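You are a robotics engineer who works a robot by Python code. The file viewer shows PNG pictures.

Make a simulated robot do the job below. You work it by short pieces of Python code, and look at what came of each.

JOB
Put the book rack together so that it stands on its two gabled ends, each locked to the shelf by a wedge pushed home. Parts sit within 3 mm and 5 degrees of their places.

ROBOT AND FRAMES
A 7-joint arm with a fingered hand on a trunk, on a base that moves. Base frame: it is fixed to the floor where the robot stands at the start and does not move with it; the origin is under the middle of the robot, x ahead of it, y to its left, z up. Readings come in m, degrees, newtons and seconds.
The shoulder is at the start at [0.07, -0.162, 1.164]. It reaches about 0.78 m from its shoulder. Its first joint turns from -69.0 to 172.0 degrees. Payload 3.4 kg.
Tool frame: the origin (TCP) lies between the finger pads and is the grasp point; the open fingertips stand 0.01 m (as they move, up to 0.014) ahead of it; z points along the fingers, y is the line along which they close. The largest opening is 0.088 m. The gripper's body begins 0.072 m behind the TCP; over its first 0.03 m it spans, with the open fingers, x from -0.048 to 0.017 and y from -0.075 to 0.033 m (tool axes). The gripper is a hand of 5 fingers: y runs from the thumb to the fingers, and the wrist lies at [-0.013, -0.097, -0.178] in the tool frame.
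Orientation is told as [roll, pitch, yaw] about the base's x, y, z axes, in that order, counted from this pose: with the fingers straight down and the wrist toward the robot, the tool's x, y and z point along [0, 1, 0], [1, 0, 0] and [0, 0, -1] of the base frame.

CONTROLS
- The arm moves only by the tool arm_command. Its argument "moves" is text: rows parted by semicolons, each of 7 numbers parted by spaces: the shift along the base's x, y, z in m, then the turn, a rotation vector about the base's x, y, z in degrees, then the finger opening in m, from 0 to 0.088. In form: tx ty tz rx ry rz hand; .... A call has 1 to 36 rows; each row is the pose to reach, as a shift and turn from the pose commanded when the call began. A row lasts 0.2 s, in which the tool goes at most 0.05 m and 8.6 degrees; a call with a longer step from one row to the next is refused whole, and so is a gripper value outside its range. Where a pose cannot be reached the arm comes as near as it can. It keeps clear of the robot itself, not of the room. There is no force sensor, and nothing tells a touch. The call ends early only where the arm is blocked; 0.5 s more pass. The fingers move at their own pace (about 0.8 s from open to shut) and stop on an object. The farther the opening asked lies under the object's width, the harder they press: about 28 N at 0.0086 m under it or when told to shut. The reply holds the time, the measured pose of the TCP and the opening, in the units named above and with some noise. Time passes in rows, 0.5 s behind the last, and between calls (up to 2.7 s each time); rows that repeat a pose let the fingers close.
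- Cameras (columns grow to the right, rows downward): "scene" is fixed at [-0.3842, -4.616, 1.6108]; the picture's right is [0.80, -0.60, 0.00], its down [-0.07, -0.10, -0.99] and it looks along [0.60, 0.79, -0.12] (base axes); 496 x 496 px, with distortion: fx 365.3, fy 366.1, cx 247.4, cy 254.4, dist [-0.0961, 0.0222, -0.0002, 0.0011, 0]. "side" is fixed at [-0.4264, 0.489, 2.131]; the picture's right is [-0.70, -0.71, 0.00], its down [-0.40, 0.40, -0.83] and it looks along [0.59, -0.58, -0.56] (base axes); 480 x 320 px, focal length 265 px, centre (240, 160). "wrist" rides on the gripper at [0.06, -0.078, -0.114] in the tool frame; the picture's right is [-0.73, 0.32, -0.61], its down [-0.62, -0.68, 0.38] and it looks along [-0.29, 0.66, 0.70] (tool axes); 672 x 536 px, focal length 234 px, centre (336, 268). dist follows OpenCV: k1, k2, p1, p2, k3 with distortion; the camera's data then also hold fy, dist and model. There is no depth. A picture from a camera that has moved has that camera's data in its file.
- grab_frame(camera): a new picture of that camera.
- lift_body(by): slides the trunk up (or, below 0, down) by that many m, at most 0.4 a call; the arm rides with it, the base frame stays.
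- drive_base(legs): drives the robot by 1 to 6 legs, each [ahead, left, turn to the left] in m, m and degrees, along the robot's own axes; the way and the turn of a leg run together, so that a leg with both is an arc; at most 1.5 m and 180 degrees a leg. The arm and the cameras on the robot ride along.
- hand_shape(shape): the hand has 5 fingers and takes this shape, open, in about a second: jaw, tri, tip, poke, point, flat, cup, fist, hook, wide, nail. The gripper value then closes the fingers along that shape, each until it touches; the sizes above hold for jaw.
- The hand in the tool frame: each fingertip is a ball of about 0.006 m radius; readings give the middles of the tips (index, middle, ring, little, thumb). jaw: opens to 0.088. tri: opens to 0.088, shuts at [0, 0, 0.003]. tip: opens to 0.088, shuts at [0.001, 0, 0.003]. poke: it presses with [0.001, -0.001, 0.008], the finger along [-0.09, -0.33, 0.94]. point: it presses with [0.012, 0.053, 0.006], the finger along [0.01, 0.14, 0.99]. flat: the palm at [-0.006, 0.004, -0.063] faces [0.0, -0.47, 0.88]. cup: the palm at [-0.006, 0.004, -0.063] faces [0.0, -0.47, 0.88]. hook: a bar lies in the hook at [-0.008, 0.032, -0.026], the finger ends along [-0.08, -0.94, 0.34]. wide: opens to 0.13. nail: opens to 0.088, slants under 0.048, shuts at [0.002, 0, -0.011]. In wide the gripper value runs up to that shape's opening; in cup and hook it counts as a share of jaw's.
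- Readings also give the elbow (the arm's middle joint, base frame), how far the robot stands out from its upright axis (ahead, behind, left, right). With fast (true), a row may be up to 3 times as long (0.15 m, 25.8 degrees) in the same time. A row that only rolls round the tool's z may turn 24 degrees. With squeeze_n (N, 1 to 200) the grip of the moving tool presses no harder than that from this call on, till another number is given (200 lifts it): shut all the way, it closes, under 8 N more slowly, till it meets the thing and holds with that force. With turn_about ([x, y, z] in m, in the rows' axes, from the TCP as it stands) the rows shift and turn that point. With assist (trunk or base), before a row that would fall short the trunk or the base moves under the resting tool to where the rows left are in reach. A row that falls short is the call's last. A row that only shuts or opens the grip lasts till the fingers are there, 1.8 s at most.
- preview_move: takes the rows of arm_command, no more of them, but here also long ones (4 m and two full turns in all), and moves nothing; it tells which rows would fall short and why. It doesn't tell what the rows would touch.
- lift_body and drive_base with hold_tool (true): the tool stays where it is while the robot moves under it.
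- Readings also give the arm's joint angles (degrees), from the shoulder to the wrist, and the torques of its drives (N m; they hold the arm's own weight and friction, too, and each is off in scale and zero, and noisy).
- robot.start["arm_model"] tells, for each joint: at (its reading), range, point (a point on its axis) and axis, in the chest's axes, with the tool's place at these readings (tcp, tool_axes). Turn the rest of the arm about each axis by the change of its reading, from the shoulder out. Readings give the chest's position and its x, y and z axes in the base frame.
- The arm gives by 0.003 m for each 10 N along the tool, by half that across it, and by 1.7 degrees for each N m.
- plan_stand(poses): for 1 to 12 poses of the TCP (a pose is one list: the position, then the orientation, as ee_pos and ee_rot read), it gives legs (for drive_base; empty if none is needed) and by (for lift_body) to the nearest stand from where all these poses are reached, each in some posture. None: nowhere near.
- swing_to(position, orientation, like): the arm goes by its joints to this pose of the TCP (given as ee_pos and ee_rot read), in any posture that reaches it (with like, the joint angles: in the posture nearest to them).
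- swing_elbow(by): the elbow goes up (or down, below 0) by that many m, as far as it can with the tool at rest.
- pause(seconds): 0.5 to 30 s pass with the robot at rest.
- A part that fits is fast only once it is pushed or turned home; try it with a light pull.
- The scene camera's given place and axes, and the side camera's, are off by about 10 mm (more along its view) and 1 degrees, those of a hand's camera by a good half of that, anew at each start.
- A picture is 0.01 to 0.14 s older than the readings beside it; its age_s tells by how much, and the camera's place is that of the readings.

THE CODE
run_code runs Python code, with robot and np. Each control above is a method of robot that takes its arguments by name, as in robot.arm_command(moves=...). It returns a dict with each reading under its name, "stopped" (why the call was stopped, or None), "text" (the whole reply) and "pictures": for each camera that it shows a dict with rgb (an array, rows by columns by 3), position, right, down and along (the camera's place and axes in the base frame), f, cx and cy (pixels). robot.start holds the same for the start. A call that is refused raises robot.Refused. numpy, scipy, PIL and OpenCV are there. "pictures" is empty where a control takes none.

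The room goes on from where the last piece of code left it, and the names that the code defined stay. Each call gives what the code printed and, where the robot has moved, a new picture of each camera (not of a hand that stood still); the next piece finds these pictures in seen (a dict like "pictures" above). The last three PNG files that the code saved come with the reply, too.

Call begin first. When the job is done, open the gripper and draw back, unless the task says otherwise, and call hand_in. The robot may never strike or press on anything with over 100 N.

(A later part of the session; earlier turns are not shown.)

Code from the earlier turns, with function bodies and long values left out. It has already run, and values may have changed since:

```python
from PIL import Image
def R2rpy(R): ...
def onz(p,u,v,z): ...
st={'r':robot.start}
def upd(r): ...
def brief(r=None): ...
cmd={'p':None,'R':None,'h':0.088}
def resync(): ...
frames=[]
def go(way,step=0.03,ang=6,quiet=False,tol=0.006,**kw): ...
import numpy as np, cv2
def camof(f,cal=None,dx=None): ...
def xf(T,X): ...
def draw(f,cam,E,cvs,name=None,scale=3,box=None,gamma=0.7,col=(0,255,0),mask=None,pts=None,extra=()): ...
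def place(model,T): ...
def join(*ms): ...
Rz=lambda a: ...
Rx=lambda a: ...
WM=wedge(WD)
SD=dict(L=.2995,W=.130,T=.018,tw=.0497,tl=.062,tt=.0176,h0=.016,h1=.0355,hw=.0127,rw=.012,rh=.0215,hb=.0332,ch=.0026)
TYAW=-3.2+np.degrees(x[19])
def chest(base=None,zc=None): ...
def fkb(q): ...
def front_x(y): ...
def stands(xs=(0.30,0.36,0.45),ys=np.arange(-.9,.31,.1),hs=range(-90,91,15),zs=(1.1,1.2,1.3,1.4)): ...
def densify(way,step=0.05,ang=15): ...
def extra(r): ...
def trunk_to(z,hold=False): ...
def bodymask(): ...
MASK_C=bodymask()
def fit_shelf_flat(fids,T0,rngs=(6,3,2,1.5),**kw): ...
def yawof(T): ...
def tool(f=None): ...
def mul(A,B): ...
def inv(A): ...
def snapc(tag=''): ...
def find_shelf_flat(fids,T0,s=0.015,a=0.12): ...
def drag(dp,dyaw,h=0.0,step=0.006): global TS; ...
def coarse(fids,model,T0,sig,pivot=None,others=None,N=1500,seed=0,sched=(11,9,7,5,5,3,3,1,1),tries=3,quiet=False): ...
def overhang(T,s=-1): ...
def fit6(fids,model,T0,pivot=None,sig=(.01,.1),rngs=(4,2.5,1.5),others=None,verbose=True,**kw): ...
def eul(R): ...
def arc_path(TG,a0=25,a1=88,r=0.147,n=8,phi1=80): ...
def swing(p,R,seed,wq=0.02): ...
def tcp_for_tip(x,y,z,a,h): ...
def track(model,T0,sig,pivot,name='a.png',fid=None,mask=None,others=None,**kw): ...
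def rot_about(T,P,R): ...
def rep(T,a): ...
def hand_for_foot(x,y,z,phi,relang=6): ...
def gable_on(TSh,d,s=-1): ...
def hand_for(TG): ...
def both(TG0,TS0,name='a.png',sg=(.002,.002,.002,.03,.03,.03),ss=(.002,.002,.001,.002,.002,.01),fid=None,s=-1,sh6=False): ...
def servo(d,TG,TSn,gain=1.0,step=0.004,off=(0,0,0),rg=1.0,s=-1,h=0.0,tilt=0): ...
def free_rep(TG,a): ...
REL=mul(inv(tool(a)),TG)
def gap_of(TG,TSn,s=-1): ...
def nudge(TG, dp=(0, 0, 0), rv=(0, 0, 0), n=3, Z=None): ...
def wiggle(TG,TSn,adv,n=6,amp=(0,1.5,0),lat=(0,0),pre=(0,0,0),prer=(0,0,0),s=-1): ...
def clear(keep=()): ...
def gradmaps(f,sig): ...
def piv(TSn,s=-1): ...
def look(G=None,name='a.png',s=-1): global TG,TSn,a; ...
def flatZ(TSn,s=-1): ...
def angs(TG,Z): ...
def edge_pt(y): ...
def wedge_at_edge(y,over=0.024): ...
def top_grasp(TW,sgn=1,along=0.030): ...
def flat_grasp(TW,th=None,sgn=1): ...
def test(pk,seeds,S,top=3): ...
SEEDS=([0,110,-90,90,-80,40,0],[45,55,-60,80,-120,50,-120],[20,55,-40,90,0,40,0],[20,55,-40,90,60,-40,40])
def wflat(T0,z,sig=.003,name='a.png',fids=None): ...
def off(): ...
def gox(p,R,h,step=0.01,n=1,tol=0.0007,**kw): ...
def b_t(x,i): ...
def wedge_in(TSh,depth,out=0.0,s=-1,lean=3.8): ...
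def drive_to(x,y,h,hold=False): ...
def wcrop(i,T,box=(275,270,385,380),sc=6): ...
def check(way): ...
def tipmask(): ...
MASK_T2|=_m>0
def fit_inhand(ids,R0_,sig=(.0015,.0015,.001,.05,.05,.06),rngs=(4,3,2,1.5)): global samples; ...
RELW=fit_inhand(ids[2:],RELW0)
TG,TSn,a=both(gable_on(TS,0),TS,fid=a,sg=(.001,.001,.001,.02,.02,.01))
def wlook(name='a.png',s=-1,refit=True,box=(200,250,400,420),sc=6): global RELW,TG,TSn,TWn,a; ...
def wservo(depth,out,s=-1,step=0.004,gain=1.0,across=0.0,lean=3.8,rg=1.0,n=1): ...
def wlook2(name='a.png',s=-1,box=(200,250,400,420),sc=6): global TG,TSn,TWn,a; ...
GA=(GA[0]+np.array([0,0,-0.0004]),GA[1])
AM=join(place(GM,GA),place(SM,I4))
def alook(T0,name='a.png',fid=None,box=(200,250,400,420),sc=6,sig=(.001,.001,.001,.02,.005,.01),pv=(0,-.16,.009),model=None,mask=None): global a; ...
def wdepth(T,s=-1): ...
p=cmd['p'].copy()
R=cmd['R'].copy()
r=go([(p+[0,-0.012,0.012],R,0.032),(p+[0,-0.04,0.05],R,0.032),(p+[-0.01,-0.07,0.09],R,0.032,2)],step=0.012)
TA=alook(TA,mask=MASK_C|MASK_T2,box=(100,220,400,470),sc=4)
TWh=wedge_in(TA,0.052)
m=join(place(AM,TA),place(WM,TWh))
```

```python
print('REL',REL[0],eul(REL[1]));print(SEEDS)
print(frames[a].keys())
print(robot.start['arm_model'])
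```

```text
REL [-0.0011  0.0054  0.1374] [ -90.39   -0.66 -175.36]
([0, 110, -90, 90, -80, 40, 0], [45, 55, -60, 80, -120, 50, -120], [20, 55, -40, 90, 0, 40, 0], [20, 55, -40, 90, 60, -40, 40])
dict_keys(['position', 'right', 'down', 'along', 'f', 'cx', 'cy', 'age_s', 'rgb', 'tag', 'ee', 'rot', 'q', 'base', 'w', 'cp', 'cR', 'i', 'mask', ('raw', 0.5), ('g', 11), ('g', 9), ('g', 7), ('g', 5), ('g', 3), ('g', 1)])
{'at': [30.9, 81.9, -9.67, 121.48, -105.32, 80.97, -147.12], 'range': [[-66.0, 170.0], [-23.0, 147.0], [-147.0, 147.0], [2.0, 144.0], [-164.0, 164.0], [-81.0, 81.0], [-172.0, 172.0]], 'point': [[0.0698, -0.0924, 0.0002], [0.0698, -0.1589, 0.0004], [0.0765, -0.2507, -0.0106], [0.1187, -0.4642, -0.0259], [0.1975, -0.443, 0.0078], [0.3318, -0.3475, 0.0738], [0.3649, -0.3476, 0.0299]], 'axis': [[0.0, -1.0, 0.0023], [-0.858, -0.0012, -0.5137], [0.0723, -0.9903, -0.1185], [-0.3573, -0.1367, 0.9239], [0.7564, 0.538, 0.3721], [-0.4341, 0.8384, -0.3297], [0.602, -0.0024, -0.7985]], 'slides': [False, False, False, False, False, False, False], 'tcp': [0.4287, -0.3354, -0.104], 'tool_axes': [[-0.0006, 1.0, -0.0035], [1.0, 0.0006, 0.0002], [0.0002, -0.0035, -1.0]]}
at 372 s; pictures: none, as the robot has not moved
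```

```python
def tpose(edge_p,yaw,e=0.025):
    # shelf pose with gable A feet on bench and underside resting on the edge point, free shoulder e beyond
    tl=np.degrees(np.arctan2(0.0454,SD['L']-e));R=Rz(yaw)@Rx(-tl)
    return (np.array(edge_p)-R@np.array([0,SD['L']/2-e,0]),R)
def ep(y): return np.array([front_x(y),y,0.8])
for yy in(-0.3,-0.2,-0.4):
    TT=tpose(ep(yy),90+TYAW);print('y',yy,TT[0],eul(TT[1]),'A feet',xf(mul(TT,GA),np.zeros(3)))
    Hs=[hand_for(gable_on(TT,d,1)) for d in (0.10,0.0)]
    print(' gable hand',Hs[0][0],Hs[1][0],R2rpy(Hs[1][1]))
    S=stands(ys=np.arange(-.9,.31,.1),hs=range(-90,91,15),zs=(1.2,1.3,1.4,1.5))
    pk=densify([(Hs[0][0]+[0,0,.08],Hs[0][1])]+Hs)
    test(pk,list(SEEDS)+[[-18,88,-92,61,67,54,-145]],S,2)
    Hw=[mul(wedge_in(TT,d,s=1),inv(RELW)) for d in(-0.06,0.055)]
    print(' wedge hand',Hw[0][0],Hw[1][0],R2rpy(Hw[1][1]))
    test(densify(Hw),list(SEEDS),S,2)
    if yy==-0.3: break
```

```text
y -0.3 [ 0.6268 -0.3069  0.8204] [-9.39  0.   86.77] A feet [ 0.7905 -0.3162  0.8015]
 gable hand [ 0.3631 -0.2943  0.8703] [ 0.4616 -0.2998  0.8866] [   0.0777    9.0262 -178.5294]
[ 0.16 -0.   45.    1.5 ] margin 46 elbow z 1.32 [ -9.  74. -94.  94. -94.   8.  48.] [-10.  63. -75.  61. -55.  32.   1.]
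[ 0.13 -0.5  90.    1.5 ] margin 45 elbow z 1.29 [  10.   63.  -72.   99. -104.   28.  110.] [  5.  57. -66.  67. -63.  34.  57.]
[ 0.22 -0.   30.    1.5 ] margin 41 elbow z 1.32 [ -18.   72.  -73.  102. -123.   29.   62.] [  1.  63. -81.  74. -88.  35.  26.]
[ 0.06 -0.2  60.    1.5 ] margin 41 elbow z 1.32 [  3.  73. -84.  99. -92.  23.  66.] [  3.  61. -74.  61. -58.  40.  23.]
[ 0.16 -0.   45.    1.5 ] margin 46 elbow z 1.32 [-14.  74. -87.  94. -95.  10.  47.] [-11.  63. -73.  61. -56.  32.   2.]
[ 0.23  0.2  30.    1.4 ] margin 45 elbow z 1.29 [ -18.   89. -100.   85.   10.   17.  -75.] [  -1.   78. -101.   60.  -21.   34.  -41.]
[ 0.13 -0.5  90.    1.5 ] margin 45 elbow z 1.28 [  7.  63. -68.  99.  75. -30. -71.] [   2.   56.  -59.   67.  112.  -36. -121.]
[ 0.19 -0.6  90.    1.5 ] margin 41 elbow z 1.26 [ 26.  50. -75.  89.  78. -38. -66.] [  21.   47.  -70.   60.  107.  -40. -108.]
[ 0.13 -0.5  90.    1.5 ] margin 45 elbow z 1.28 [  8.  63. -69.  99.  76. -29. -71.] [   2.   56.  -60.   67.  113.  -36. -121.]
[ 0.23  0.2  30.    1.4 ] margin 45 elbow z 1.29 [-21.  89. -97.  85.  10.  17. -74.] [  -2.   78. -100.   60.  -22.   34.  -41.]
 wedge hand [ 0.4234 -0.2941  0.9347] [ 0.4421 -0.2951  0.8212] [ 38.0189  -1.8081 -94.6615]
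[ 0.06 -0.2  90.    1.5 ] margin 17 elbow z 1.21 [  12.   49. -119.   88. -134.   64.   97.] [  -1.   25. -108.   32. -117.   47.   65.]
[ 0.05 -0.3  90.    1.5 ] margin 14 elbow z 1.21 [  27.   49. -123.   88. -121.   67.   87.] [  10.   25. -109.   31. -109.   55.   55.]
[ 0.06 -0.2  90.    1.5 ] margin 16 elbow z 1.21 [  10.   49. -116.   88. -135.   65.   96.] [  -1.   25. -108.   32. -117.   47.   65.]
[ 0.05 -0.3  90.    1.5 ] margin 14 elbow z 1.21 [  26.   49. -121.   88. -122.   67.   87.] [  10.   25. -109.   31. -109.   55.   55.]
[  0.24   0.3  -30.     1.3 ] margin 25 elbow z 1.01 [ -5.  20.  27. 103.  16. -55.  57.] [ -2.  21.  16.  78.  10. -30.  65.]
[  0.24   0.3  -45.     1.3 ] margin 24 elbow z 1.02 [  8.  20.   5.  97.  11. -54.  61.] [ 11.  19.  -6.  70.   4. -30.  71.]
[  0.24   0.3  -30.     1.3 ] margin 36 elbow z 1.05 [-15.  53.  -1. 103.   9. -45. 109.] [ -4.  38.  -8.  78.  -4. -29. 106.]
[  0.18   0.3  -15.     1.3 ] margin 34 elbow z 1.05 [-27.  47.  19. 102.   9. -47. 107.] [-12.  35.  10.  76.  -4. -30. 104.]
at 372 s; pictures: none, as the robot has not moved
```

```python
TIPL=np.array([0,SD['L']/2+SD['tl']-.0026,0.0002])
RELA=(np.array([-0.004,0.001,0.137]),np.array([[-1.,0,0],[0,0,-1],[0,-1,0]]).T)
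print(np.round(REL[1],2),np.linalg.det(RELA[1]))
def handA(T): return mul(mul(T,GA),inv(RELA))
def tip_pose(tx,ty,yaw,lift):
    # assembly with free tenon tip on the bench at (tx,ty), feet of A 'lift' above bench (None: flat)
    tl=0 if lift is None else np.degrees(np.arcsin((0.0454+lift)/0.359))
    R=Rz(yaw)@Rx(-tl);return (np.array([tx,ty,0.8002])-R@TIPL,R)
TA0=(np.array([0.6062,-0.5345,0.8]),Rz(-4.54));t0=xf(TA0,TIPL);print(t0)
key=[(t0[0],t0[1],-4.54,None),(t0[0],t0[1],-4.54,.008),(0.618,-0.384,-4.54,.008)]+[(0.618,-0.384,y_,.008) for y_ in (5,15,25,35,45)]+[(0.603,-0.372,55,.008),(0.582,-0.362,65,.008),(0.558,-0.356,76,.008),(0.53,-0.356,86.8,.008)]
TTf=tpose(ep(-0.375),90+TYAW)
Ts=[tip_pose(*k) for k in key]+[TTf]
for T in Ts: 
    H=handA(T);print(np.round(H[0],3),np.round(R2rpy(H[1]),1),'A feet',np.round(xf(mul(T,GA),np.zeros(3)),3))
H0=handA(Ts[0]);pk=densify([(H0[0]+[0,0,.08],H0[1])]+[handA(T) for T in Ts])
S=stands(xs=(0.30,0.34,0.40),ys=np.arange(-.8,.11,.1),hs=range(-45,91,15),zs=(1.2,1.3,1.4,1.5))
test(pk,list(SEEDS),S,3)
```

```text
[[-1.   -0.01  0.08]
 [-0.08  0.01 -1.  ]
 [ 0.01 -1.   -0.01]] 1.0
[ 0.6228 -0.326   0.8002]
[ 0.598 -0.692  0.892] [  0.    0.  -94.5] A feet [ 0.594 -0.693  0.755]
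[ 0.599 -0.674  0.945] [  0.   -8.6 -94.5] A feet [ 0.593 -0.695  0.81 ]
[ 0.594 -0.732  0.945] [  0.   -8.6 -94.5] A feet [ 0.589 -0.753  0.81 ]
[ 0.652 -0.732  0.945] [  0.   -8.6 -85. ] A feet [ 0.65  -0.753  0.81 ]
[ 0.712 -0.72   0.945] [  0.   -8.6 -75. ] A feet [ 0.714 -0.742  0.81 ]
[ 0.769 -0.699  0.945] [  0.   -8.6 -65. ] A feet [ 0.775 -0.72   0.81 ]
[ 0.822 -0.668  0.945] [ -0.   -8.6 -55. ] A feet [ 0.831 -0.688  0.81 ]
[ 0.868 -0.628  0.945] [  0.   -8.6 -45. ] A feet [ 0.88  -0.646  0.81 ]
[ 0.891 -0.569  0.945] [  0.   -8.6 -35. ] A feet [ 0.907 -0.585  0.81 ]
[ 0.9   -0.506  0.945] [ -0.   -8.6 -25. ] A feet [ 0.918 -0.519  0.81 ]
[ 0.898 -0.437  0.945] [  0.   -8.6 -14. ] A feet [ 0.918 -0.446  0.81 ]
[ 0.879 -0.372  0.945] [-0.  -8.6 -3.2] A feet [ 0.9   -0.377  0.81 ]
[ 0.763 -0.386  0.936] [ 0.  -9.4 -3.2] A feet [ 0.786 -0.391  0.801]
Traceback (most recent call last):
  File "code66", line 3, in test
    for sd in seeds: path_eval(pk,S,sd,top)
                     ~~~~~~~~~^^^^^^^^^^^^^
  File "code22", line 38, in path_eval
    qn,err,pts=ikb(pl,Rl,q[idx],35 if n==0 else 12)
               ~~~^^^^^^^^^^^^^^^^^^^^^^^^^^^^^^^^^
  File "code22", line 17, in ikb
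    p,R,pts,axs=fkb(q)
                ~~~^^^
  File "code22", line 12, in fkb
    return R@TCP0+t,R@TA0,pts,axs
                    ~^~~~
ValueError: setting an array element with a sequence. The requested array has an inhomogeneous shape after 2 dimensions. The detected shape was (2, 3) + inhomogeneous part.
at 372 s; pictures: none, as the robot has not moved
```

```python
TAS0=TA0
TA0=np.array(robot.start['arm_model']['tool_axes'],float).T
c,Rc=chest();p_,R_,_,_=fkb(np.array([st['r']['joint angles']],float));print(Rc@p_[0]+c,R2rpy(Rc@R_[0]),st['r']['ee_pos'],st['r']['ee_rot'])
test(pk,list(SEEDS),S,3)
```

```text
[ 0.5828 -0.7897  0.9262] [28.0188 -2.3624 -5.7306] [0.58, -0.7862, 0.9226] [28.2, -2.3, -5.6]
[ 0.16 -0.4  90.    1.2 ] margin 22 elbow z 1.18 [ -42.   95. -125.  108.  -80.  -39.  -15.] [ -28.  122.  -91.  119.  -24.  -48. -140.]
[ 0.09 -0.5  90.    1.2 ] margin 20 elbow z 1.23 [   3.  125. -125.  108.  -43.   15.  -64.] [ -41.  126.  -70.  103.  -12.  -28. -141.]
[ 0.16 -0.4  90.    1.3 ] margin 19 elbow z 1.23 [ -35.   87. -116.  101.  -68.  -26.  -21.] [ -32.  105.  -78.  107.  -12.  -52. -153.]
[ 0.1 -0.3 45.   1.2] margin 17 elbow z 1.15 [  4. 127. -77. 103. -90.  43. -45.] [  54.   94.  -79.  107. -147.   54.  -90.]
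[ 0.14 -0.7  90.    1.3 ] margin 16 elbow z 1.22 [ -4. 116. -79. 121. -88.  42.   9.] [  46.   85.  -86.   84. -143.   65.  -58.]
[ 0.09 -0.6  90.    1.2 ] margin 16 elbow z 1.21 [  -5.  131. -102.  115.  -59.   27.  -38.] [  -0.  114.  -61.   95. -133.   41.  -49.]
[ 0.09 -0.5  90.    1.2 ] margin 20 elbow z 1.23 [   1.  125. -125.  108.  -38.   14.  -68.] [ -41.  126.  -70.  103.  -12.  -28. -141.]
[ 0.16 -0.4  90.    1.3 ] margin 19 elbow z 1.23 [ -34.   87. -118.  101.  -68.  -26.  -21.] [ -32.  105.  -78.  107.  -12.  -52. -153.]
[ 0.1 -0.3 45.   1.2] margin 17 elbow z 1.15 [  3. 127. -77. 103. -90.  43. -45.] [  54.   94.  -79.  107. -147.   54.  -90.]
[ 0.1 -0.4 75.   1.2] margin 21 elbow z 1.24 [   0.  126. -116.  105.  121.  -15.  123.] [ 32. 118. -87. 108.  26. -40. 128.]
[ 0.17 -0.2  30.    1.2 ] margin 21 elbow z 1.13 [ -2. 126. -69. 101.  84. -39. 130.] [ 37.  94. -62. 115.  30. -50.  86.]
[ 0.17 -0.2  30.    1.3 ] margin 20 elbow z 1.20 [ -3. 110. -68.  94.  69. -42. 142.] [ 28.  83. -66. 104.  12. -45.  99.]
at 372 s; pictures: none, as the robot has not moved
```

```python
def relA(phi):
    # hand leaned about the gable normal, keeping the grasp point
    g=xf(inv(RELA),np.array([-0.006,0,0]))
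    Hg=rot_about(inv(RELA),g,Rz(phi));return inv(Hg)
def handA(T,phi=0): return mul(mul(T,GA),inv(relA(phi)))
S=stands(xs=(0.31,0.38),ys=np.arange(-.8,.11,.1),hs=range(-45,91,15),zs=(1.2,1.3,1.4,1.5))
for phi in(-25,25):
    H0=handA(Ts[0],phi);print('phi',phi,R2rpy(H0[1]),H0[1][:,2]);pk=densify([(H0[0]-H0[1][:,2]*.07,H0[1])]+[handA(T,phi) for T in Ts],step=0.08,ang=20)
    test(pk,[SEEDS[0],SEEDS[2],SEEDS[3]],S,2)
```

```text
phi -25 [ 25.     0.   -94.54] [ 0.4213 -0.0335 -0.9063]
[ 0.12 -0.3  30.    1.2 ] margin 14 elbow z 1.11 [   7.  124.  -68.  129. -143.   56.   10.] [  33.   82.  -52.  104. -145.   33.  -90.]
[ 0.13 -0.2  30.    1.2 ] margin 14 elbow z 1.13 [  27.  124.  -89.  112. -144.   42.   -7.] [  37.   95.  -67.   98. -137.   13.  -95.]
[ 0.12 -0.3  75.    1.2 ] margin 25 elbow z 1.17 [ -37.   95. -121.  110.  -39.  -52.  -44.] [   1.  115. -110.  100.  -60.  -56. -120.]
[ 0.11 -0.5  90.    1.3 ] margin 21 elbow z 1.25 [ -26.   96. -102.  123.    3.  -44.  -75.] [  -9.  101.  -90.   95.  -30.  -50. -135.]
[ 0.21 -0.1  15.    1.2 ] margin 20 elbow z 1.14 [ 54. 119. -95. 103.  41. -43. 141.] [ 47.  92. -74.  99.  82. -12.  37.]
[ 0.2 -0.2 45.   1.3] margin 11 elbow z 1.03 [-41.   7.  86. 105.  16. -69.  78.] [-37.  28.  52. 101.  61. -43.  12.]
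phi 25 [-25.     0.   -94.54] [-0.4213  0.0335 -0.9063]
[ 0.18 -0.5  90.    1.2 ] margin 20 elbow z 1.26 [   1.  117. -127.  102.  -22.   33.  -95.] [ -18.  123.  -57.  118. -128.   57.  -43.]
[ 0.18 -0.6  90.    1.2 ] margin 20 elbow z 1.26 [  -7.  124. -102.  109.  -35.   41.  -73.] [ -34.  124.  -32.  105. -111.   61.  -56.]
[ 0.18 -0.5  90.    1.2 ] margin 24 elbow z 1.26 [  -8.  114. -123.  102.  -10.   31. -106.] [ -18.  123.  -57.  118. -128.   57.  -43.]
[ 0.18 -0.6  90.    1.2 ] margin 20 elbow z 1.26 [ -11.  124. -101.  109.  -30.   40.  -76.] [ -34.  124.  -32.  105. -111.   61.  -56.]
[ 0.18 -0.6  90.    1.2 ] margin 19 elbow z 1.26 [   5.  126. -106.  110.  134.  -47.  116.] [-33. 123. -31. 105.  69. -62. 124.]
[ 0.18 -0.5  75.    1.2 ] margin 14 elbow z 1.28 [ -4. 126. -96. 110. 126. -43. 115.] [-37. 126. -23. 116.  58. -67. 130.]
at 372 s; pictures: none, as the robot has not moved
```

```python
S=stands(xs=(0.31,0.38,0.46),ys=np.arange(-.9,.21,.1),hs=range(-45,91,15),zs=(1.3,1.4,1.5))
for nm,TT_ in(('first',Ts[:8]),('second',Ts[7:])):
    H0=handA(TT_[0]);print(nm);pk=densify([(H0[0]-H0[1][:,2]*.07,H0[1])]+[handA(T) for T in TT_],step=0.08,ang=20)
    test(pk,[SEEDS[0],SEEDS[2],SEEDS[3]],S,3)
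print([ (i,frames[i]['base'],frames[i]['q'],frames[i]['cp'][2]) for i in range(len(frames)) if abs(frames[i]['ee'][1]+0.70)<0.02 and abs(frames[i]['ee'][2]-0.89)<0.01][:3])
```

```text
first
[ 0.2 -0.2 45.   1.3] margin 34 elbow z 1.28 [   0.  109. -104.   93. -125.   17.   -9.] [   4.   91.  -70.   53. -120.   19.  -76.]
[ 0.18 -0.6  90.    1.4 ] margin 33 elbow z 1.32 [ -10.   93.  -94.  111. -121.   28.   38.] [  -4.   82.  -89.   58. -109.   29.  -31.]
[ 0.19 -0.3  75.    1.3 ] margin 33 elbow z 1.24 [ -33.   89. -114.   97.  -57.  -25.  -42.] [ -25.   88. -106.   57.  -50.  -13.  -82.]
[ 0.2 -0.2 45.   1.3] margin 34 elbow z 1.28 [   0.  109. -104.   93. -125.   17.   -9.] [   4.   91.  -70.   53. -120.   19.  -76.]
[ 0.18 -0.6  90.    1.4 ] margin 33 elbow z 1.32 [ -18.   93.  -85.  111. -121.   27.   39.] [  -5.   82.  -88.   58. -109.   29.  -31.]
[ 0.19 -0.3  75.    1.3 ] margin 33 elbow z 1.24 [ -33.   89. -114.   97.  -57.  -25.  -42.] [ -25.   88. -106.   57.  -50.  -13.  -82.]
[ 0.2 -0.2 30.   1.3] margin 15 elbow z 1.23 [ 10. 109. -81.  98.  61. -43. 148.] [ 34.  77. -63.  54.  44. -40.  84.]
[ 0.12 -0.3  45.    1.3 ] margin 11 elbow z 1.22 [  7. 110. -83.  99.  71. -43. 153.] [ 32.  76. -63.  40.  53. -40.  82.]
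[ 0.2 -0.2 45.   1.3] margin 6 elbow z 1.28 [  33.  114. -120.   93.   62.  -30.  151.] [ 25.  90. -91.  53.  60. -20. 104.]
second
[ 0.11 -0.6  90.    1.3 ] margin 18 elbow z 1.24 [ -2. 105. -92.  64. -78.  28. -67.] [  18.   97.  -76.   89. -146.   49.  -45.]
[ 0.19 -0.3  90.    1.3 ] margin 16 elbow z 1.20 [ -48.   75. -121.   56.  -59.  -36.  -40.] [ -22.   96. -105.  107.  -26.  -65. -140.]
[ 0.11 -0.6  75.    1.3 ] margin 15 elbow z 1.21 [ -15.  103.  -45.   69. -106.   51.  -61.] [  49.   81.  -86.   87. -149.   64.  -64.]
[ 0.11 -0.6  90.    1.3 ] margin 18 elbow z 1.24 [ -3. 105. -91.  64. -77.  28. -67.] [  17.   97.  -75.   89. -146.   49.  -45.]
[ 0.19 -0.4  90.    1.3 ] margin 17 elbow z 1.26 [ -31.   95. -115.   76.  -55.  -23.  -63.] [ -32.  105.  -78.  114.  -11.  -58. -155.]
[ 0.11 -0.6  75.    1.3 ] margin 16 elbow z 1.23 [  43.   98.  -84.   69. -120.   63.  -67.] [  61.   81.  -99.   87. -148.   62.  -62.]
[ 0.2 -0.2 45.   1.3] margin 29 elbow z 1.28 [ -9. 106. -66.  68.  60. -17. 115.] [ 11. 101. -76. 112. -11. -45. 143.]
[ 0.11 -0.5  75.    1.3 ] margin 27 elbow z 1.25 [-15. 108. -70.  70.  84. -28. 121.] [  3.  95. -57.  98.  24. -54. 132.]
[ 0.12 -0.4  60.    1.3 ] margin 27 elbow z 1.22 [-14. 105. -53.  68.  71. -35. 113.] [ -0.  91. -46. 102.  18. -54. 122.]
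Traceback (most recent call last):
  File "code99", line 5, in <module>
    print([ (i,frames[i]['base'],frames[i]['q'],frames[i]['cp'][2]) for i in range(len(frames)) if abs(frames[i]['ee'][1]+0.70)<0.02 and abs(frames[i]['ee'][2]-0.89)<0.01][:3])
                                                                                                       ~~~~~~~~~^^^^^^
KeyError: 'ee'
at 372 s; pictures: none, as the robot has not moved
```

```python
r=go([(np.array([0.55,-0.79,1.0]),cmd['R'],0.032),(np.array([0.48,-0.76,1.12]),cmd['R'],0.032)],step=0.03)
r=upd(robot.hand_shape(shape='jaw'));resync()
i=snapc();Image.fromarray(frames[i]['rgb']).resize((1344,1072),Image.BICUBIC).save('a.png')
drive_to(0.19,-0.2,45)
brief()
```

```text
pos [0.4785, -0.7619, 1.1193] rot [28.3, -2.3, -5.6] w 0.0317 err mm [-1.5 -1.9 -0.7] deg [-0.3 -0.2 -0.2] q [-54.4, 52.7, 54.2, 127.2, 60.8, -51.3, 52.5] tau [0.06, 6.4, 4.71, 1.73, -0.03, 0.6, 0.02]
t 380.2 pos [0.717, -0.241, 1.12] rot [28.4, -2.2, 9.8] w 0.087 stopped None 
  q [-54.3, 52.9, 54.1, 127.2, 60.7, -51.3, 52.6] tau [-0.35, 5.53, 4.78, 1.99, -0.05, 0.58, 0.01] elbow [0.4447, -0.5322, 1.2402] base [0.1844, -0.1959, 44.9]
t 380.2 pos [0.717, -0.241, 1.12] rot [28.4, -2.2, 9.8] w 0.087 stopped None 
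  q [-54.3, 52.9, 54.1, 127.2, 60.7, -51.3, 52.6] tau [-0.35, 5.53, 4.78, 1.99, -0.05, 0.58, 0.01] elbow [0.4447, -0.5322, 1.2402] base [0.1844, -0.1959, 44.9]
at 380 s; pictures: scene, wrist, side, a.png
```

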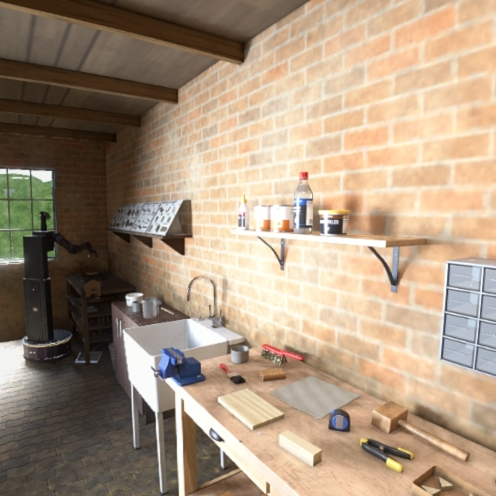

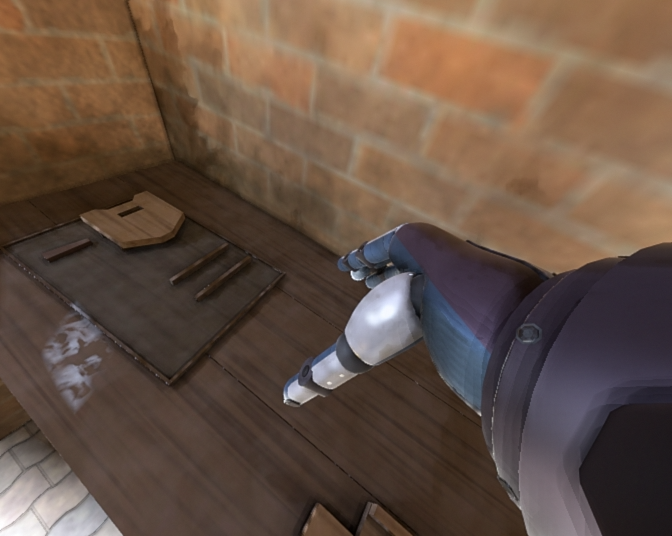

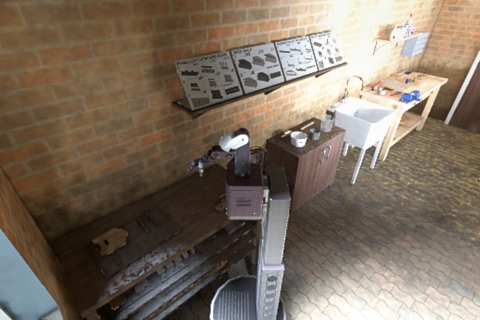

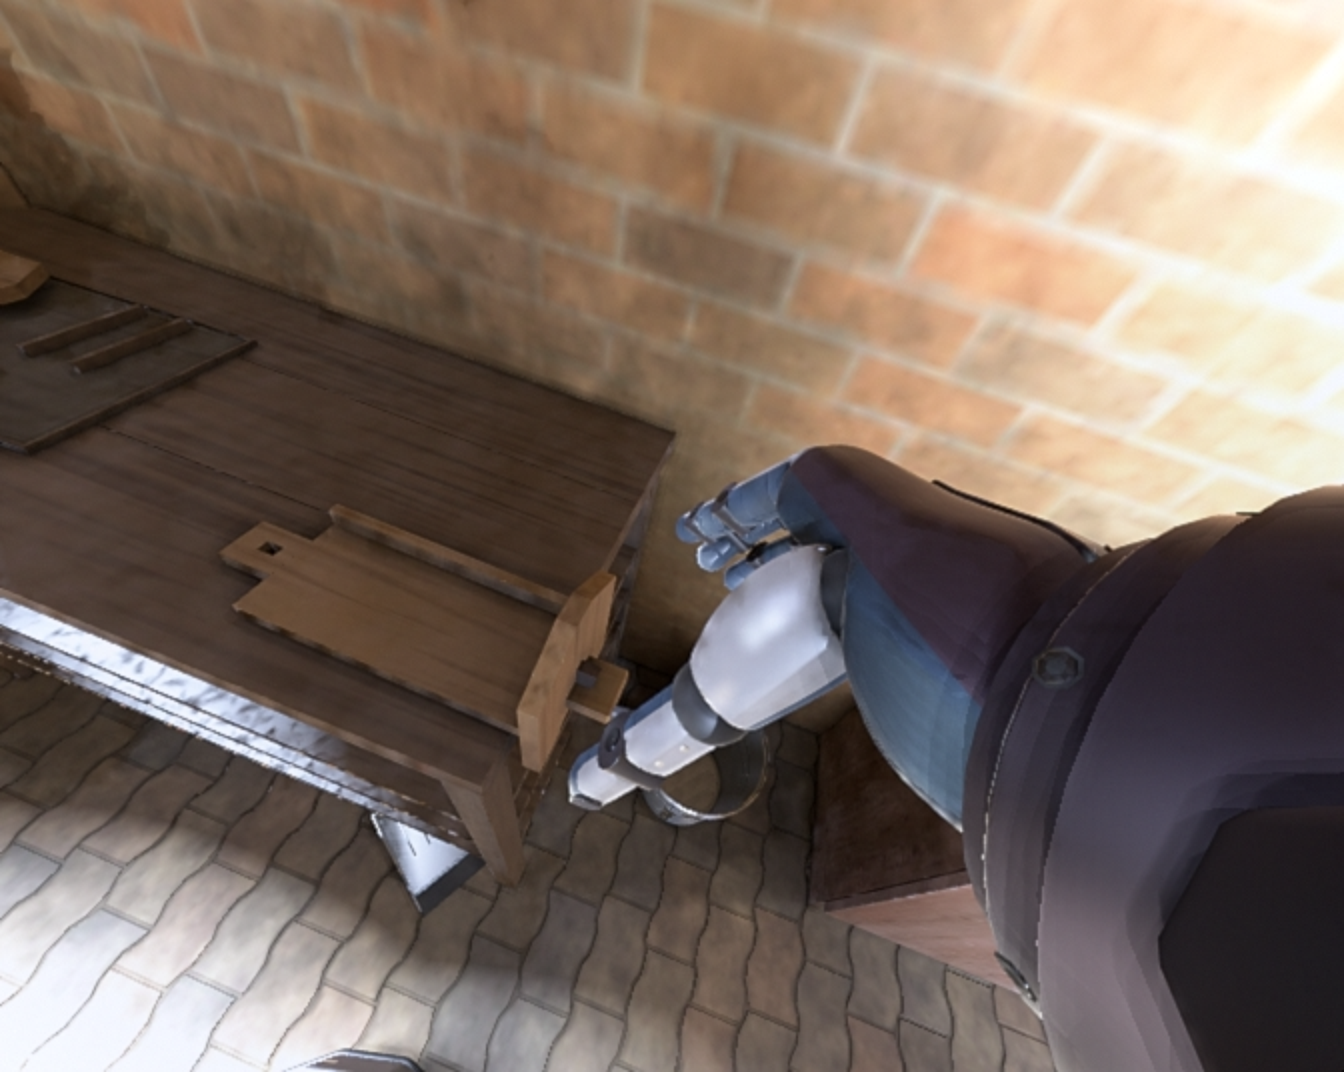

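```python
f=frames[i]
print('dustpan',onz(f,210.5,456,0.0),onz(f,186,410,0.03),onz(f,242,430,0.0))
trunk_to(1.3)
H0=handA(Ts[0]);Hp=(H0[0]+[0,0,.16],H0[1])
r=swing(Hp[0],Hp[1],[0,109,-104,93,-125,17,-9])
```

```text
dustpan [ 0.4137 -0.5019  0.    ] [ 0.5231 -0.3327  0.03  ] [ 0.5201 -0.5752  0.    ]
t 381.2 pos [0.7175, -0.2401, 1.0664] rot [28.4, -2.2, 9.8] w 0.087 stopped None 
  q [-53.9, 52.8, 53.9, 127.0, 60.7, -51.4, 52.4] tau [0.3, 6.22, 5.1, 2.24, 0.0, 0.49, 0.02] elbow [0.4443, -0.5313, 1.1884] base [0.1844, -0.1959, 44.9]
ik [ -30.  121.  -93.   97. -101.   -3.  -24.] [0.] elbow [ 0.5901 -0.4127  1.4189]
t 385.5 pos [0.5978, -0.6933, 1.0528] rot [0.1, 0.2, -94.6] w 0.087 stopped None 
  q [-22.6, 121.5, -96.4, 98.5, -109.6, 0.3, -18.2] tau [-0.63, 12.52, -2.59, -1.98, 0.14, 0.47, 0.05] elbow [0.5829, -0.4222, 1.429] base [0.1844, -0.1959, 44.9]
at 386 s; pictures: scene, wrist, side
```

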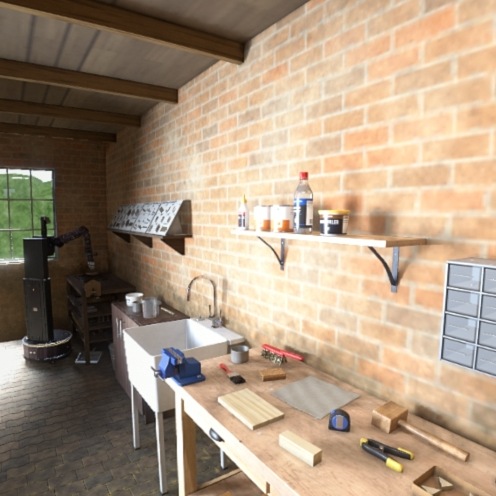

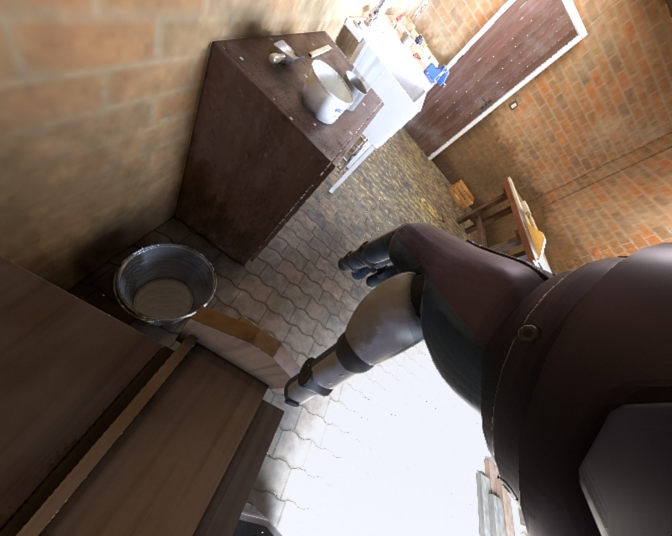

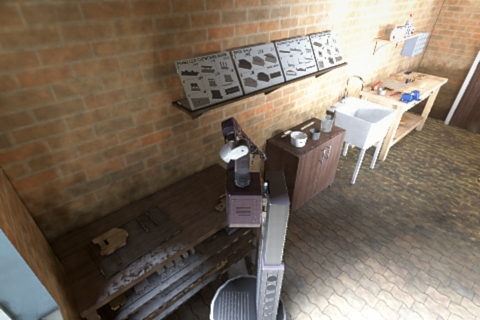

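```python
r=go([(H0[0]+[0,0,.065],H0[1],0.06)],step=0.03,squeeze_n=200)
TA=alook(TAS0,box=(60,230,400,536),sc=3.5,sig=(.003,.003,.002,.005,.005,.01))
check([(handA(T)[0],handA(T)[1],0.06) for T in Ts[:8]])
check([(handA(T)[0],handA(T)[1],0.06) for T in Ts])
```

```text
pos [0.5977, -0.692, 0.9559] rot [-0.1, -0.3, -94.5] w 0.0624 err mm [-0.   0.1 -0.7] deg [-0.3  0.1  0. ] q [-4.9, 107.5, -99.8, 90.8, -120.5, 15.6, -11.7] tau [-0.98, 14.01, -1.97, -1.8, -0.06, 0.41, 0.09]
assembly [ 0.6068 -0.5365  0.7992] [-0.22 -0.01 -4.38] px 0.14 n 536
[ 0.18 -0.2  44.9   1.3 ] margin 28 elbow z 1.26 [  -7.  107.  -98.   89. -116.   15.  -16.] [   8.   86.  -69.   43. -108.   20.  -94.]
[[  -7.  107.  -98.   89. -116.   15.  -16.]
 [  -7.   96.  -97.   80. -118.   17.  -13.]
 [  -6.  105.  -91.   95. -125.   33.   -6.]
 [ -10.  101.  -98.   82. -121.   20.   -9.]
 [ -10.   99.  -93.   74. -119.   20.  -22.]
 [  -8.   97.  -87.   66. -116.   19.  -37.]
 [  -5.   94.  -81.   58. -113.   19.  -54.]
 [   1.   91.  -75.   50. -110.   20.  -73.]
 [   8.   86.  -69.   43. -108.   20.  -94.]]
every row is in reach
[ 0.18 -0.2  44.9   1.3 ] margin -99 elbow z 1.26 [  -7.  107.  -98.   89. -116.   15.  -16.] [  22.   94.  -72.   92. -164.   31.  -63.]
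[[  -7.  107.  -98.   89. -116.   15.  -16.]
 [  -6.  105.  -91.   95. -125.   33.   -6.]
 [ -10.   99.  -93.   74. -119.   20.  -22.]
 [  -5.   94.  -81.   58. -113.   19.  -54.]
 [   8.   86.  -69.   43. -108.   20.  -94.]
 [  16.   88.  -64.   61. -136.   23.  -86.]
 [  17.   89.  -60.   82. -156.   27.  -81.]]
every row is in reach
at 388 s; pictures: scene, wrist, side, a.png
```

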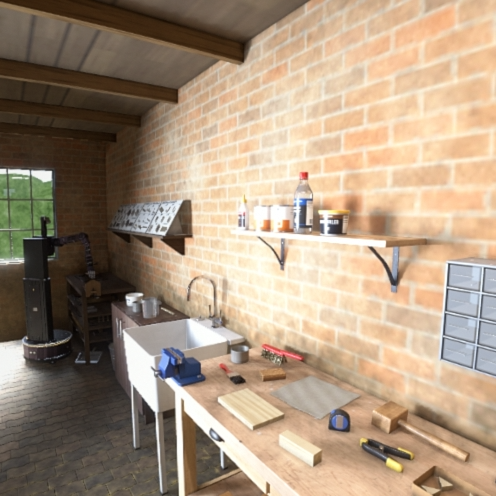

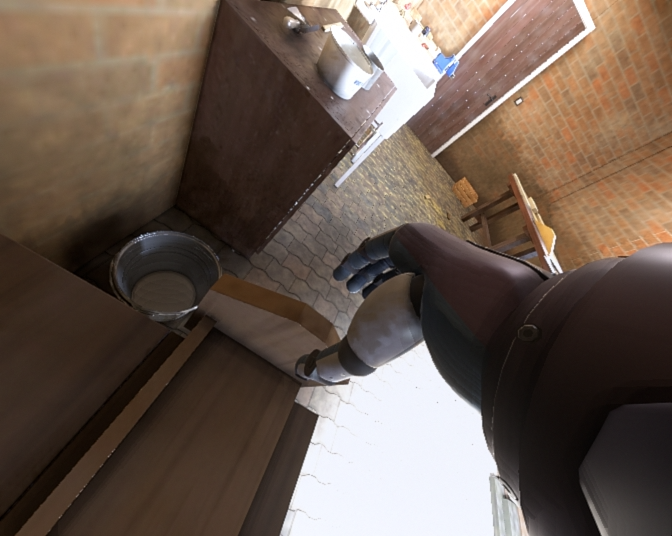

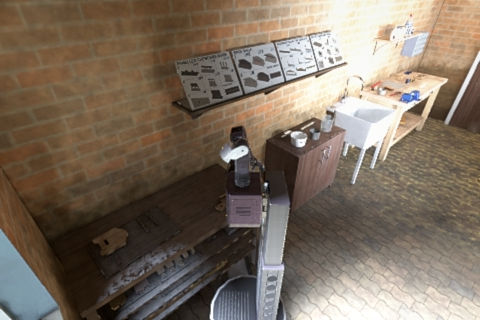

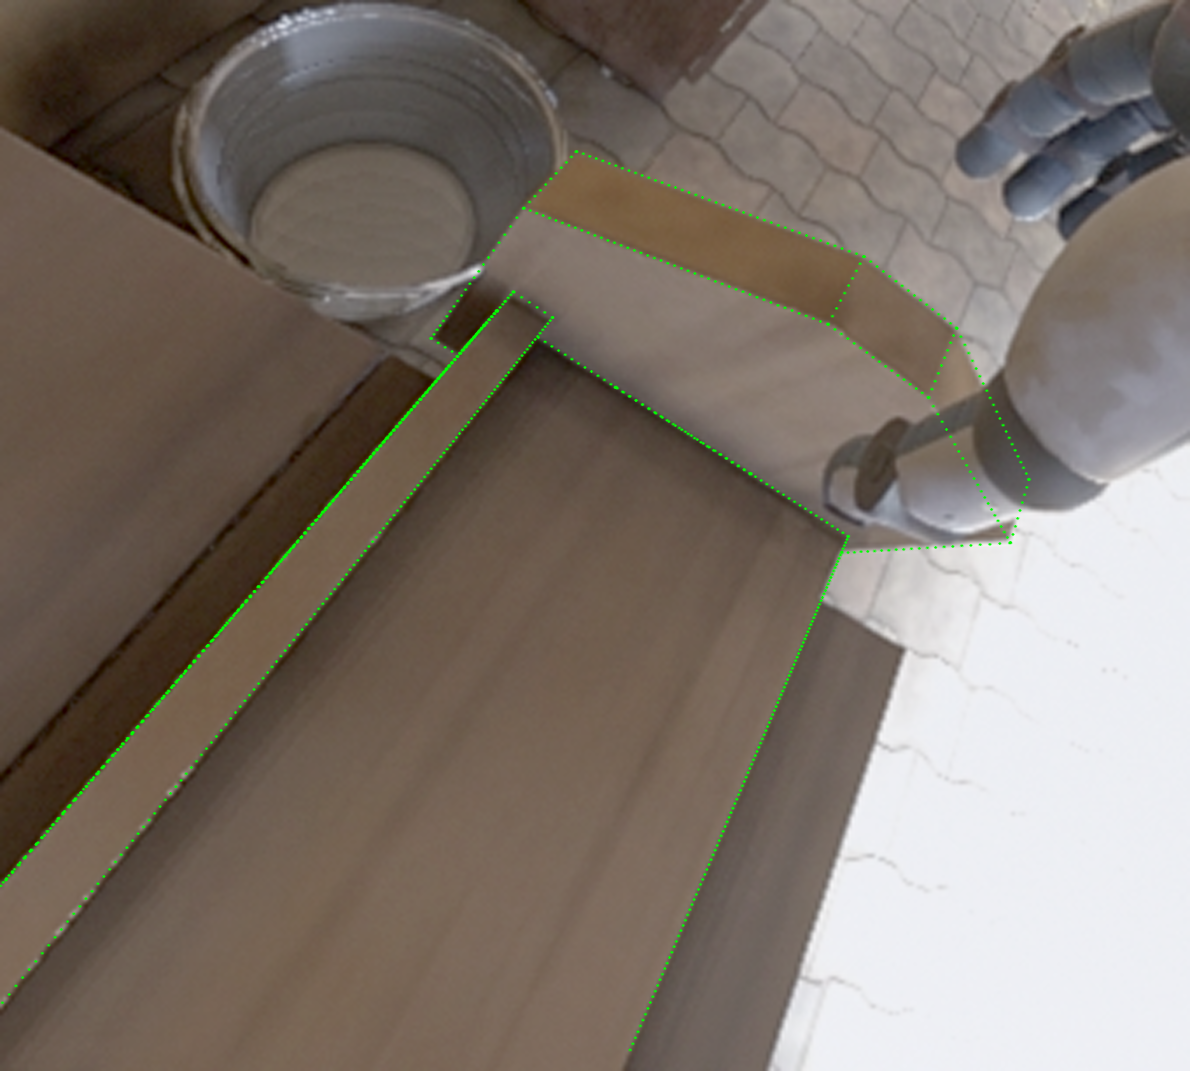

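```python
TAS1=(np.array([0.6066,-0.5358,0.8]),Rz(-4.45))
H0=handA(TAS1)
r=go([(H0[0]+[0,0,.03],H0[1],0.05)],step=0.02,quiet=True);r=gox(H0[0],H0[1],0.05)
r=go([(cmd['p'],cmd['R'],0.03,2)]);print(r['fingertips'])
TA=alook(TAS1,None,sig=(.002,.002,.002,.005,.005,.01));rep(mul(TA,GA),a)
r=go([(cmd['p'],cmd['R'],0.02,2),(cmd['p'],cmd['R'],0.0,3)]);print(r['fingertips'])
TA=alook(TA,box=(60,230,400,536),sc=3.5,sig=(.002,.002,.002,.01,.005,.01));rep(mul(TA,GA),a)
```

```text
at [0.5976, -0.6931, 0.8913] miss mm [-0.7  0.3 -0.3] w 0.0511 q [-4.2, 96.0, -99.8, 80.6, -120.7, 16.9, -9.7]
pos [0.5977, -0.6931, 0.8914] rot [-0.1, -0.3, -94.6] w 0.0299 err mm [-0.5  1.6 -0.7] deg [-0.3  0.1 -0.2] q [-4.2, 96.0, -99.8, 80.6, -120.7, 17.0, -9.6] tau [-1.4, 13.96, -1.57, -2.04, 0.05, 0.42, 0.06]
[[0.0053, 0.0209, 0.0034], [-0.0084, 0.021, 0.0028], [-0.0233, 0.0199, 0.0], [-0.0361, 0.0241, -0.0104], [-0.0004, -0.022, 0.0028]]
assembly [ 0.6062 -0.5357  0.7985] [-0.13  0.3  -4.45] px 0.19 n 395
[ 0.5936 -0.694   0.7535] [ 90.13  -0.3  175.55] rel [-90.11   0.17 179.83]
 tips in gable [[-9.0, 134.4, -20.4], [4.7, 135.0, -20.4], [19.6, 137.8, -19.3], [32.5, 148.1, -23.4], [-3.4, 134.9, 22.6]]
pos [0.5994, -0.6945, 0.8912] rot [-0.1, -0.1, -94.1] w 0.013 err mm [ 1.2  0.2 -0.9] deg [-0.1  0.1  0.3] q [-4.1, 96.0, -99.9, 80.5, -121.5, 16.8, -9.1] tau [-1.2, 14.07, -1.96, -2.11, 0.15, 0.47, 0.23]
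[[-0.0002, 0.0114, 0.002], [-0.0096, 0.0126, 0.0029], [-0.0239, 0.0126, 0.0012], [-0.0365, 0.0135, -0.0102], [0.0004, -0.0114, 0.0017]]
assembly [ 0.6064 -0.5361  0.7987] [-0.09  0.3  -4.31] px 0.19 n 396
[ 0.5943 -0.6945  0.7535] [ 90.09  -0.3  175.69] rel [-90.03  -0.14 179.78]
 tips in gable [[-4.2, 135.7, -11.0], [5.2, 134.7, -12.2], [19.5, 136.4, -12.3], [32.2, 147.7, -13.2], [-4.7, 136.0, 11.8]]
at 393 s; pictures: scene, wrist, side, a.png
```

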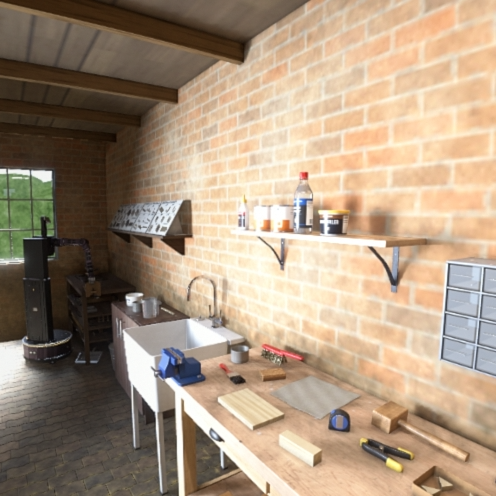

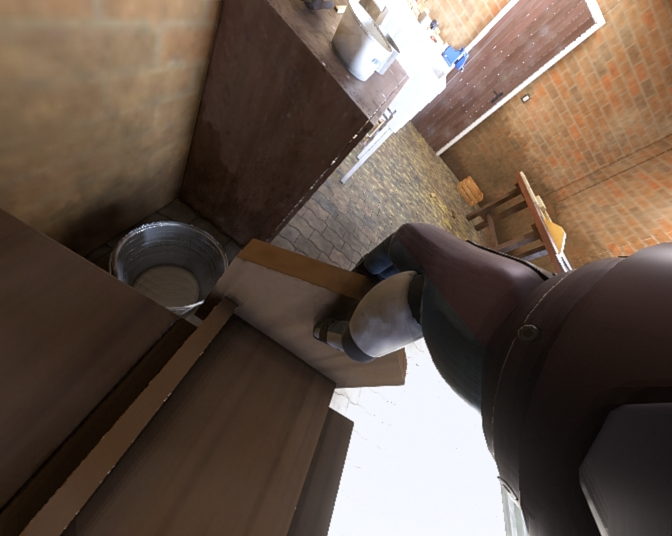

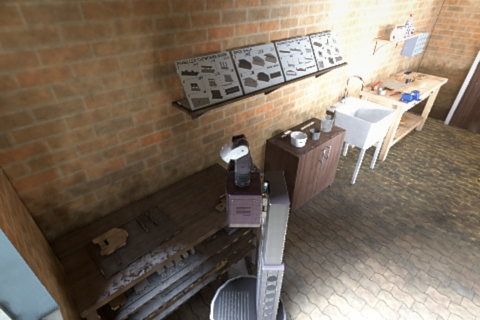

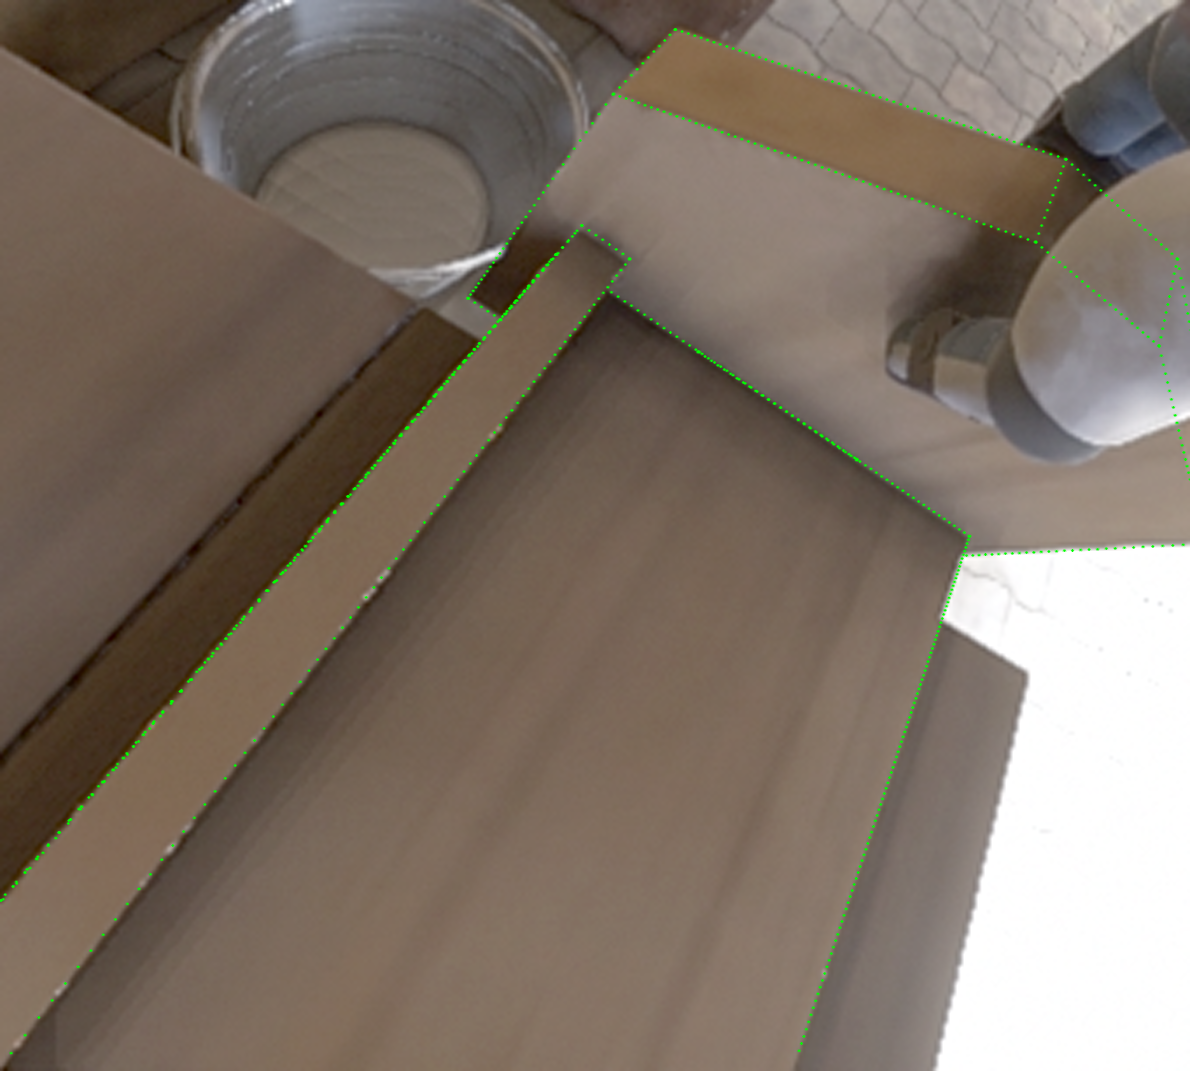

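```python
TAS1=(np.array([0.6066,-0.536,0.8]),Rz(-4.4));t0=xf(TAS1,TIPL)
RAH=mul(inv(TAS1),(cmd['p'].copy(),cmd['R'].copy()))   # commanded hand in the assembly frame
RAM=mul(inv(tool(a)),TA)                                  # assembly in measured tool
def hA(T): H=mul(T,RAH);return (H[0],H[1],0.0)
def alook2(name='a.png',sig=(.003,.003,.003,.03,.03,.05)):
    global TA,RAM
    i=snapc();T0=mul(tool(i),RAM);TA=alook(T0,name,fid=i,box=(0,200,440,536),sc=2.7,sig=sig,pv=(0,-.16,.09))
    d=mul(inv(T0),TA);print('   slip at grip',np.round((xf(d,np.array([0,-.16,.09]))-[0,-.16,.09])*1000,1),eul(d[1]),'feet',np.round(xf(mul(TA,GA),np.array([[-.075,0,.009],[.075,0,.009]])),4).tolist(),'tip',np.round(xf(TA,TIPL),4))
r=go([hA(tip_pose(t0[0],t0[1],-4.4,-0.02))],step=0.006,ang=1.5)
alook2()
```

```text
pos [0.5982, -0.6855, 0.9167] rot [-0.1, -4.0, -94.1] w 0.0118 err mm [-0.6  1.8 -1.2] deg [0.1 0.1 0.3] q [-2.7, 101.0, -98.0, 88.4, -126.4, 25.0, -5.7] tau [-2.0, 16.19, -1.97, -3.35, 0.21, 1.07, 0.15]
assembly [ 0.6064 -0.5344  0.8132] [-3.8   0.24 -4.71] px 0.15 n 397
   slip at grip [ 0.  -0.2 -1.2] [ 0.18 -0.04 -0.47] feet [[0.6685, -0.6924, 0.7775], [0.519, -0.6801, 0.7781]] tip [ 0.6235 -0.3264  0.7995]
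at 394 s; pictures: scene, wrist, side, a.png
```

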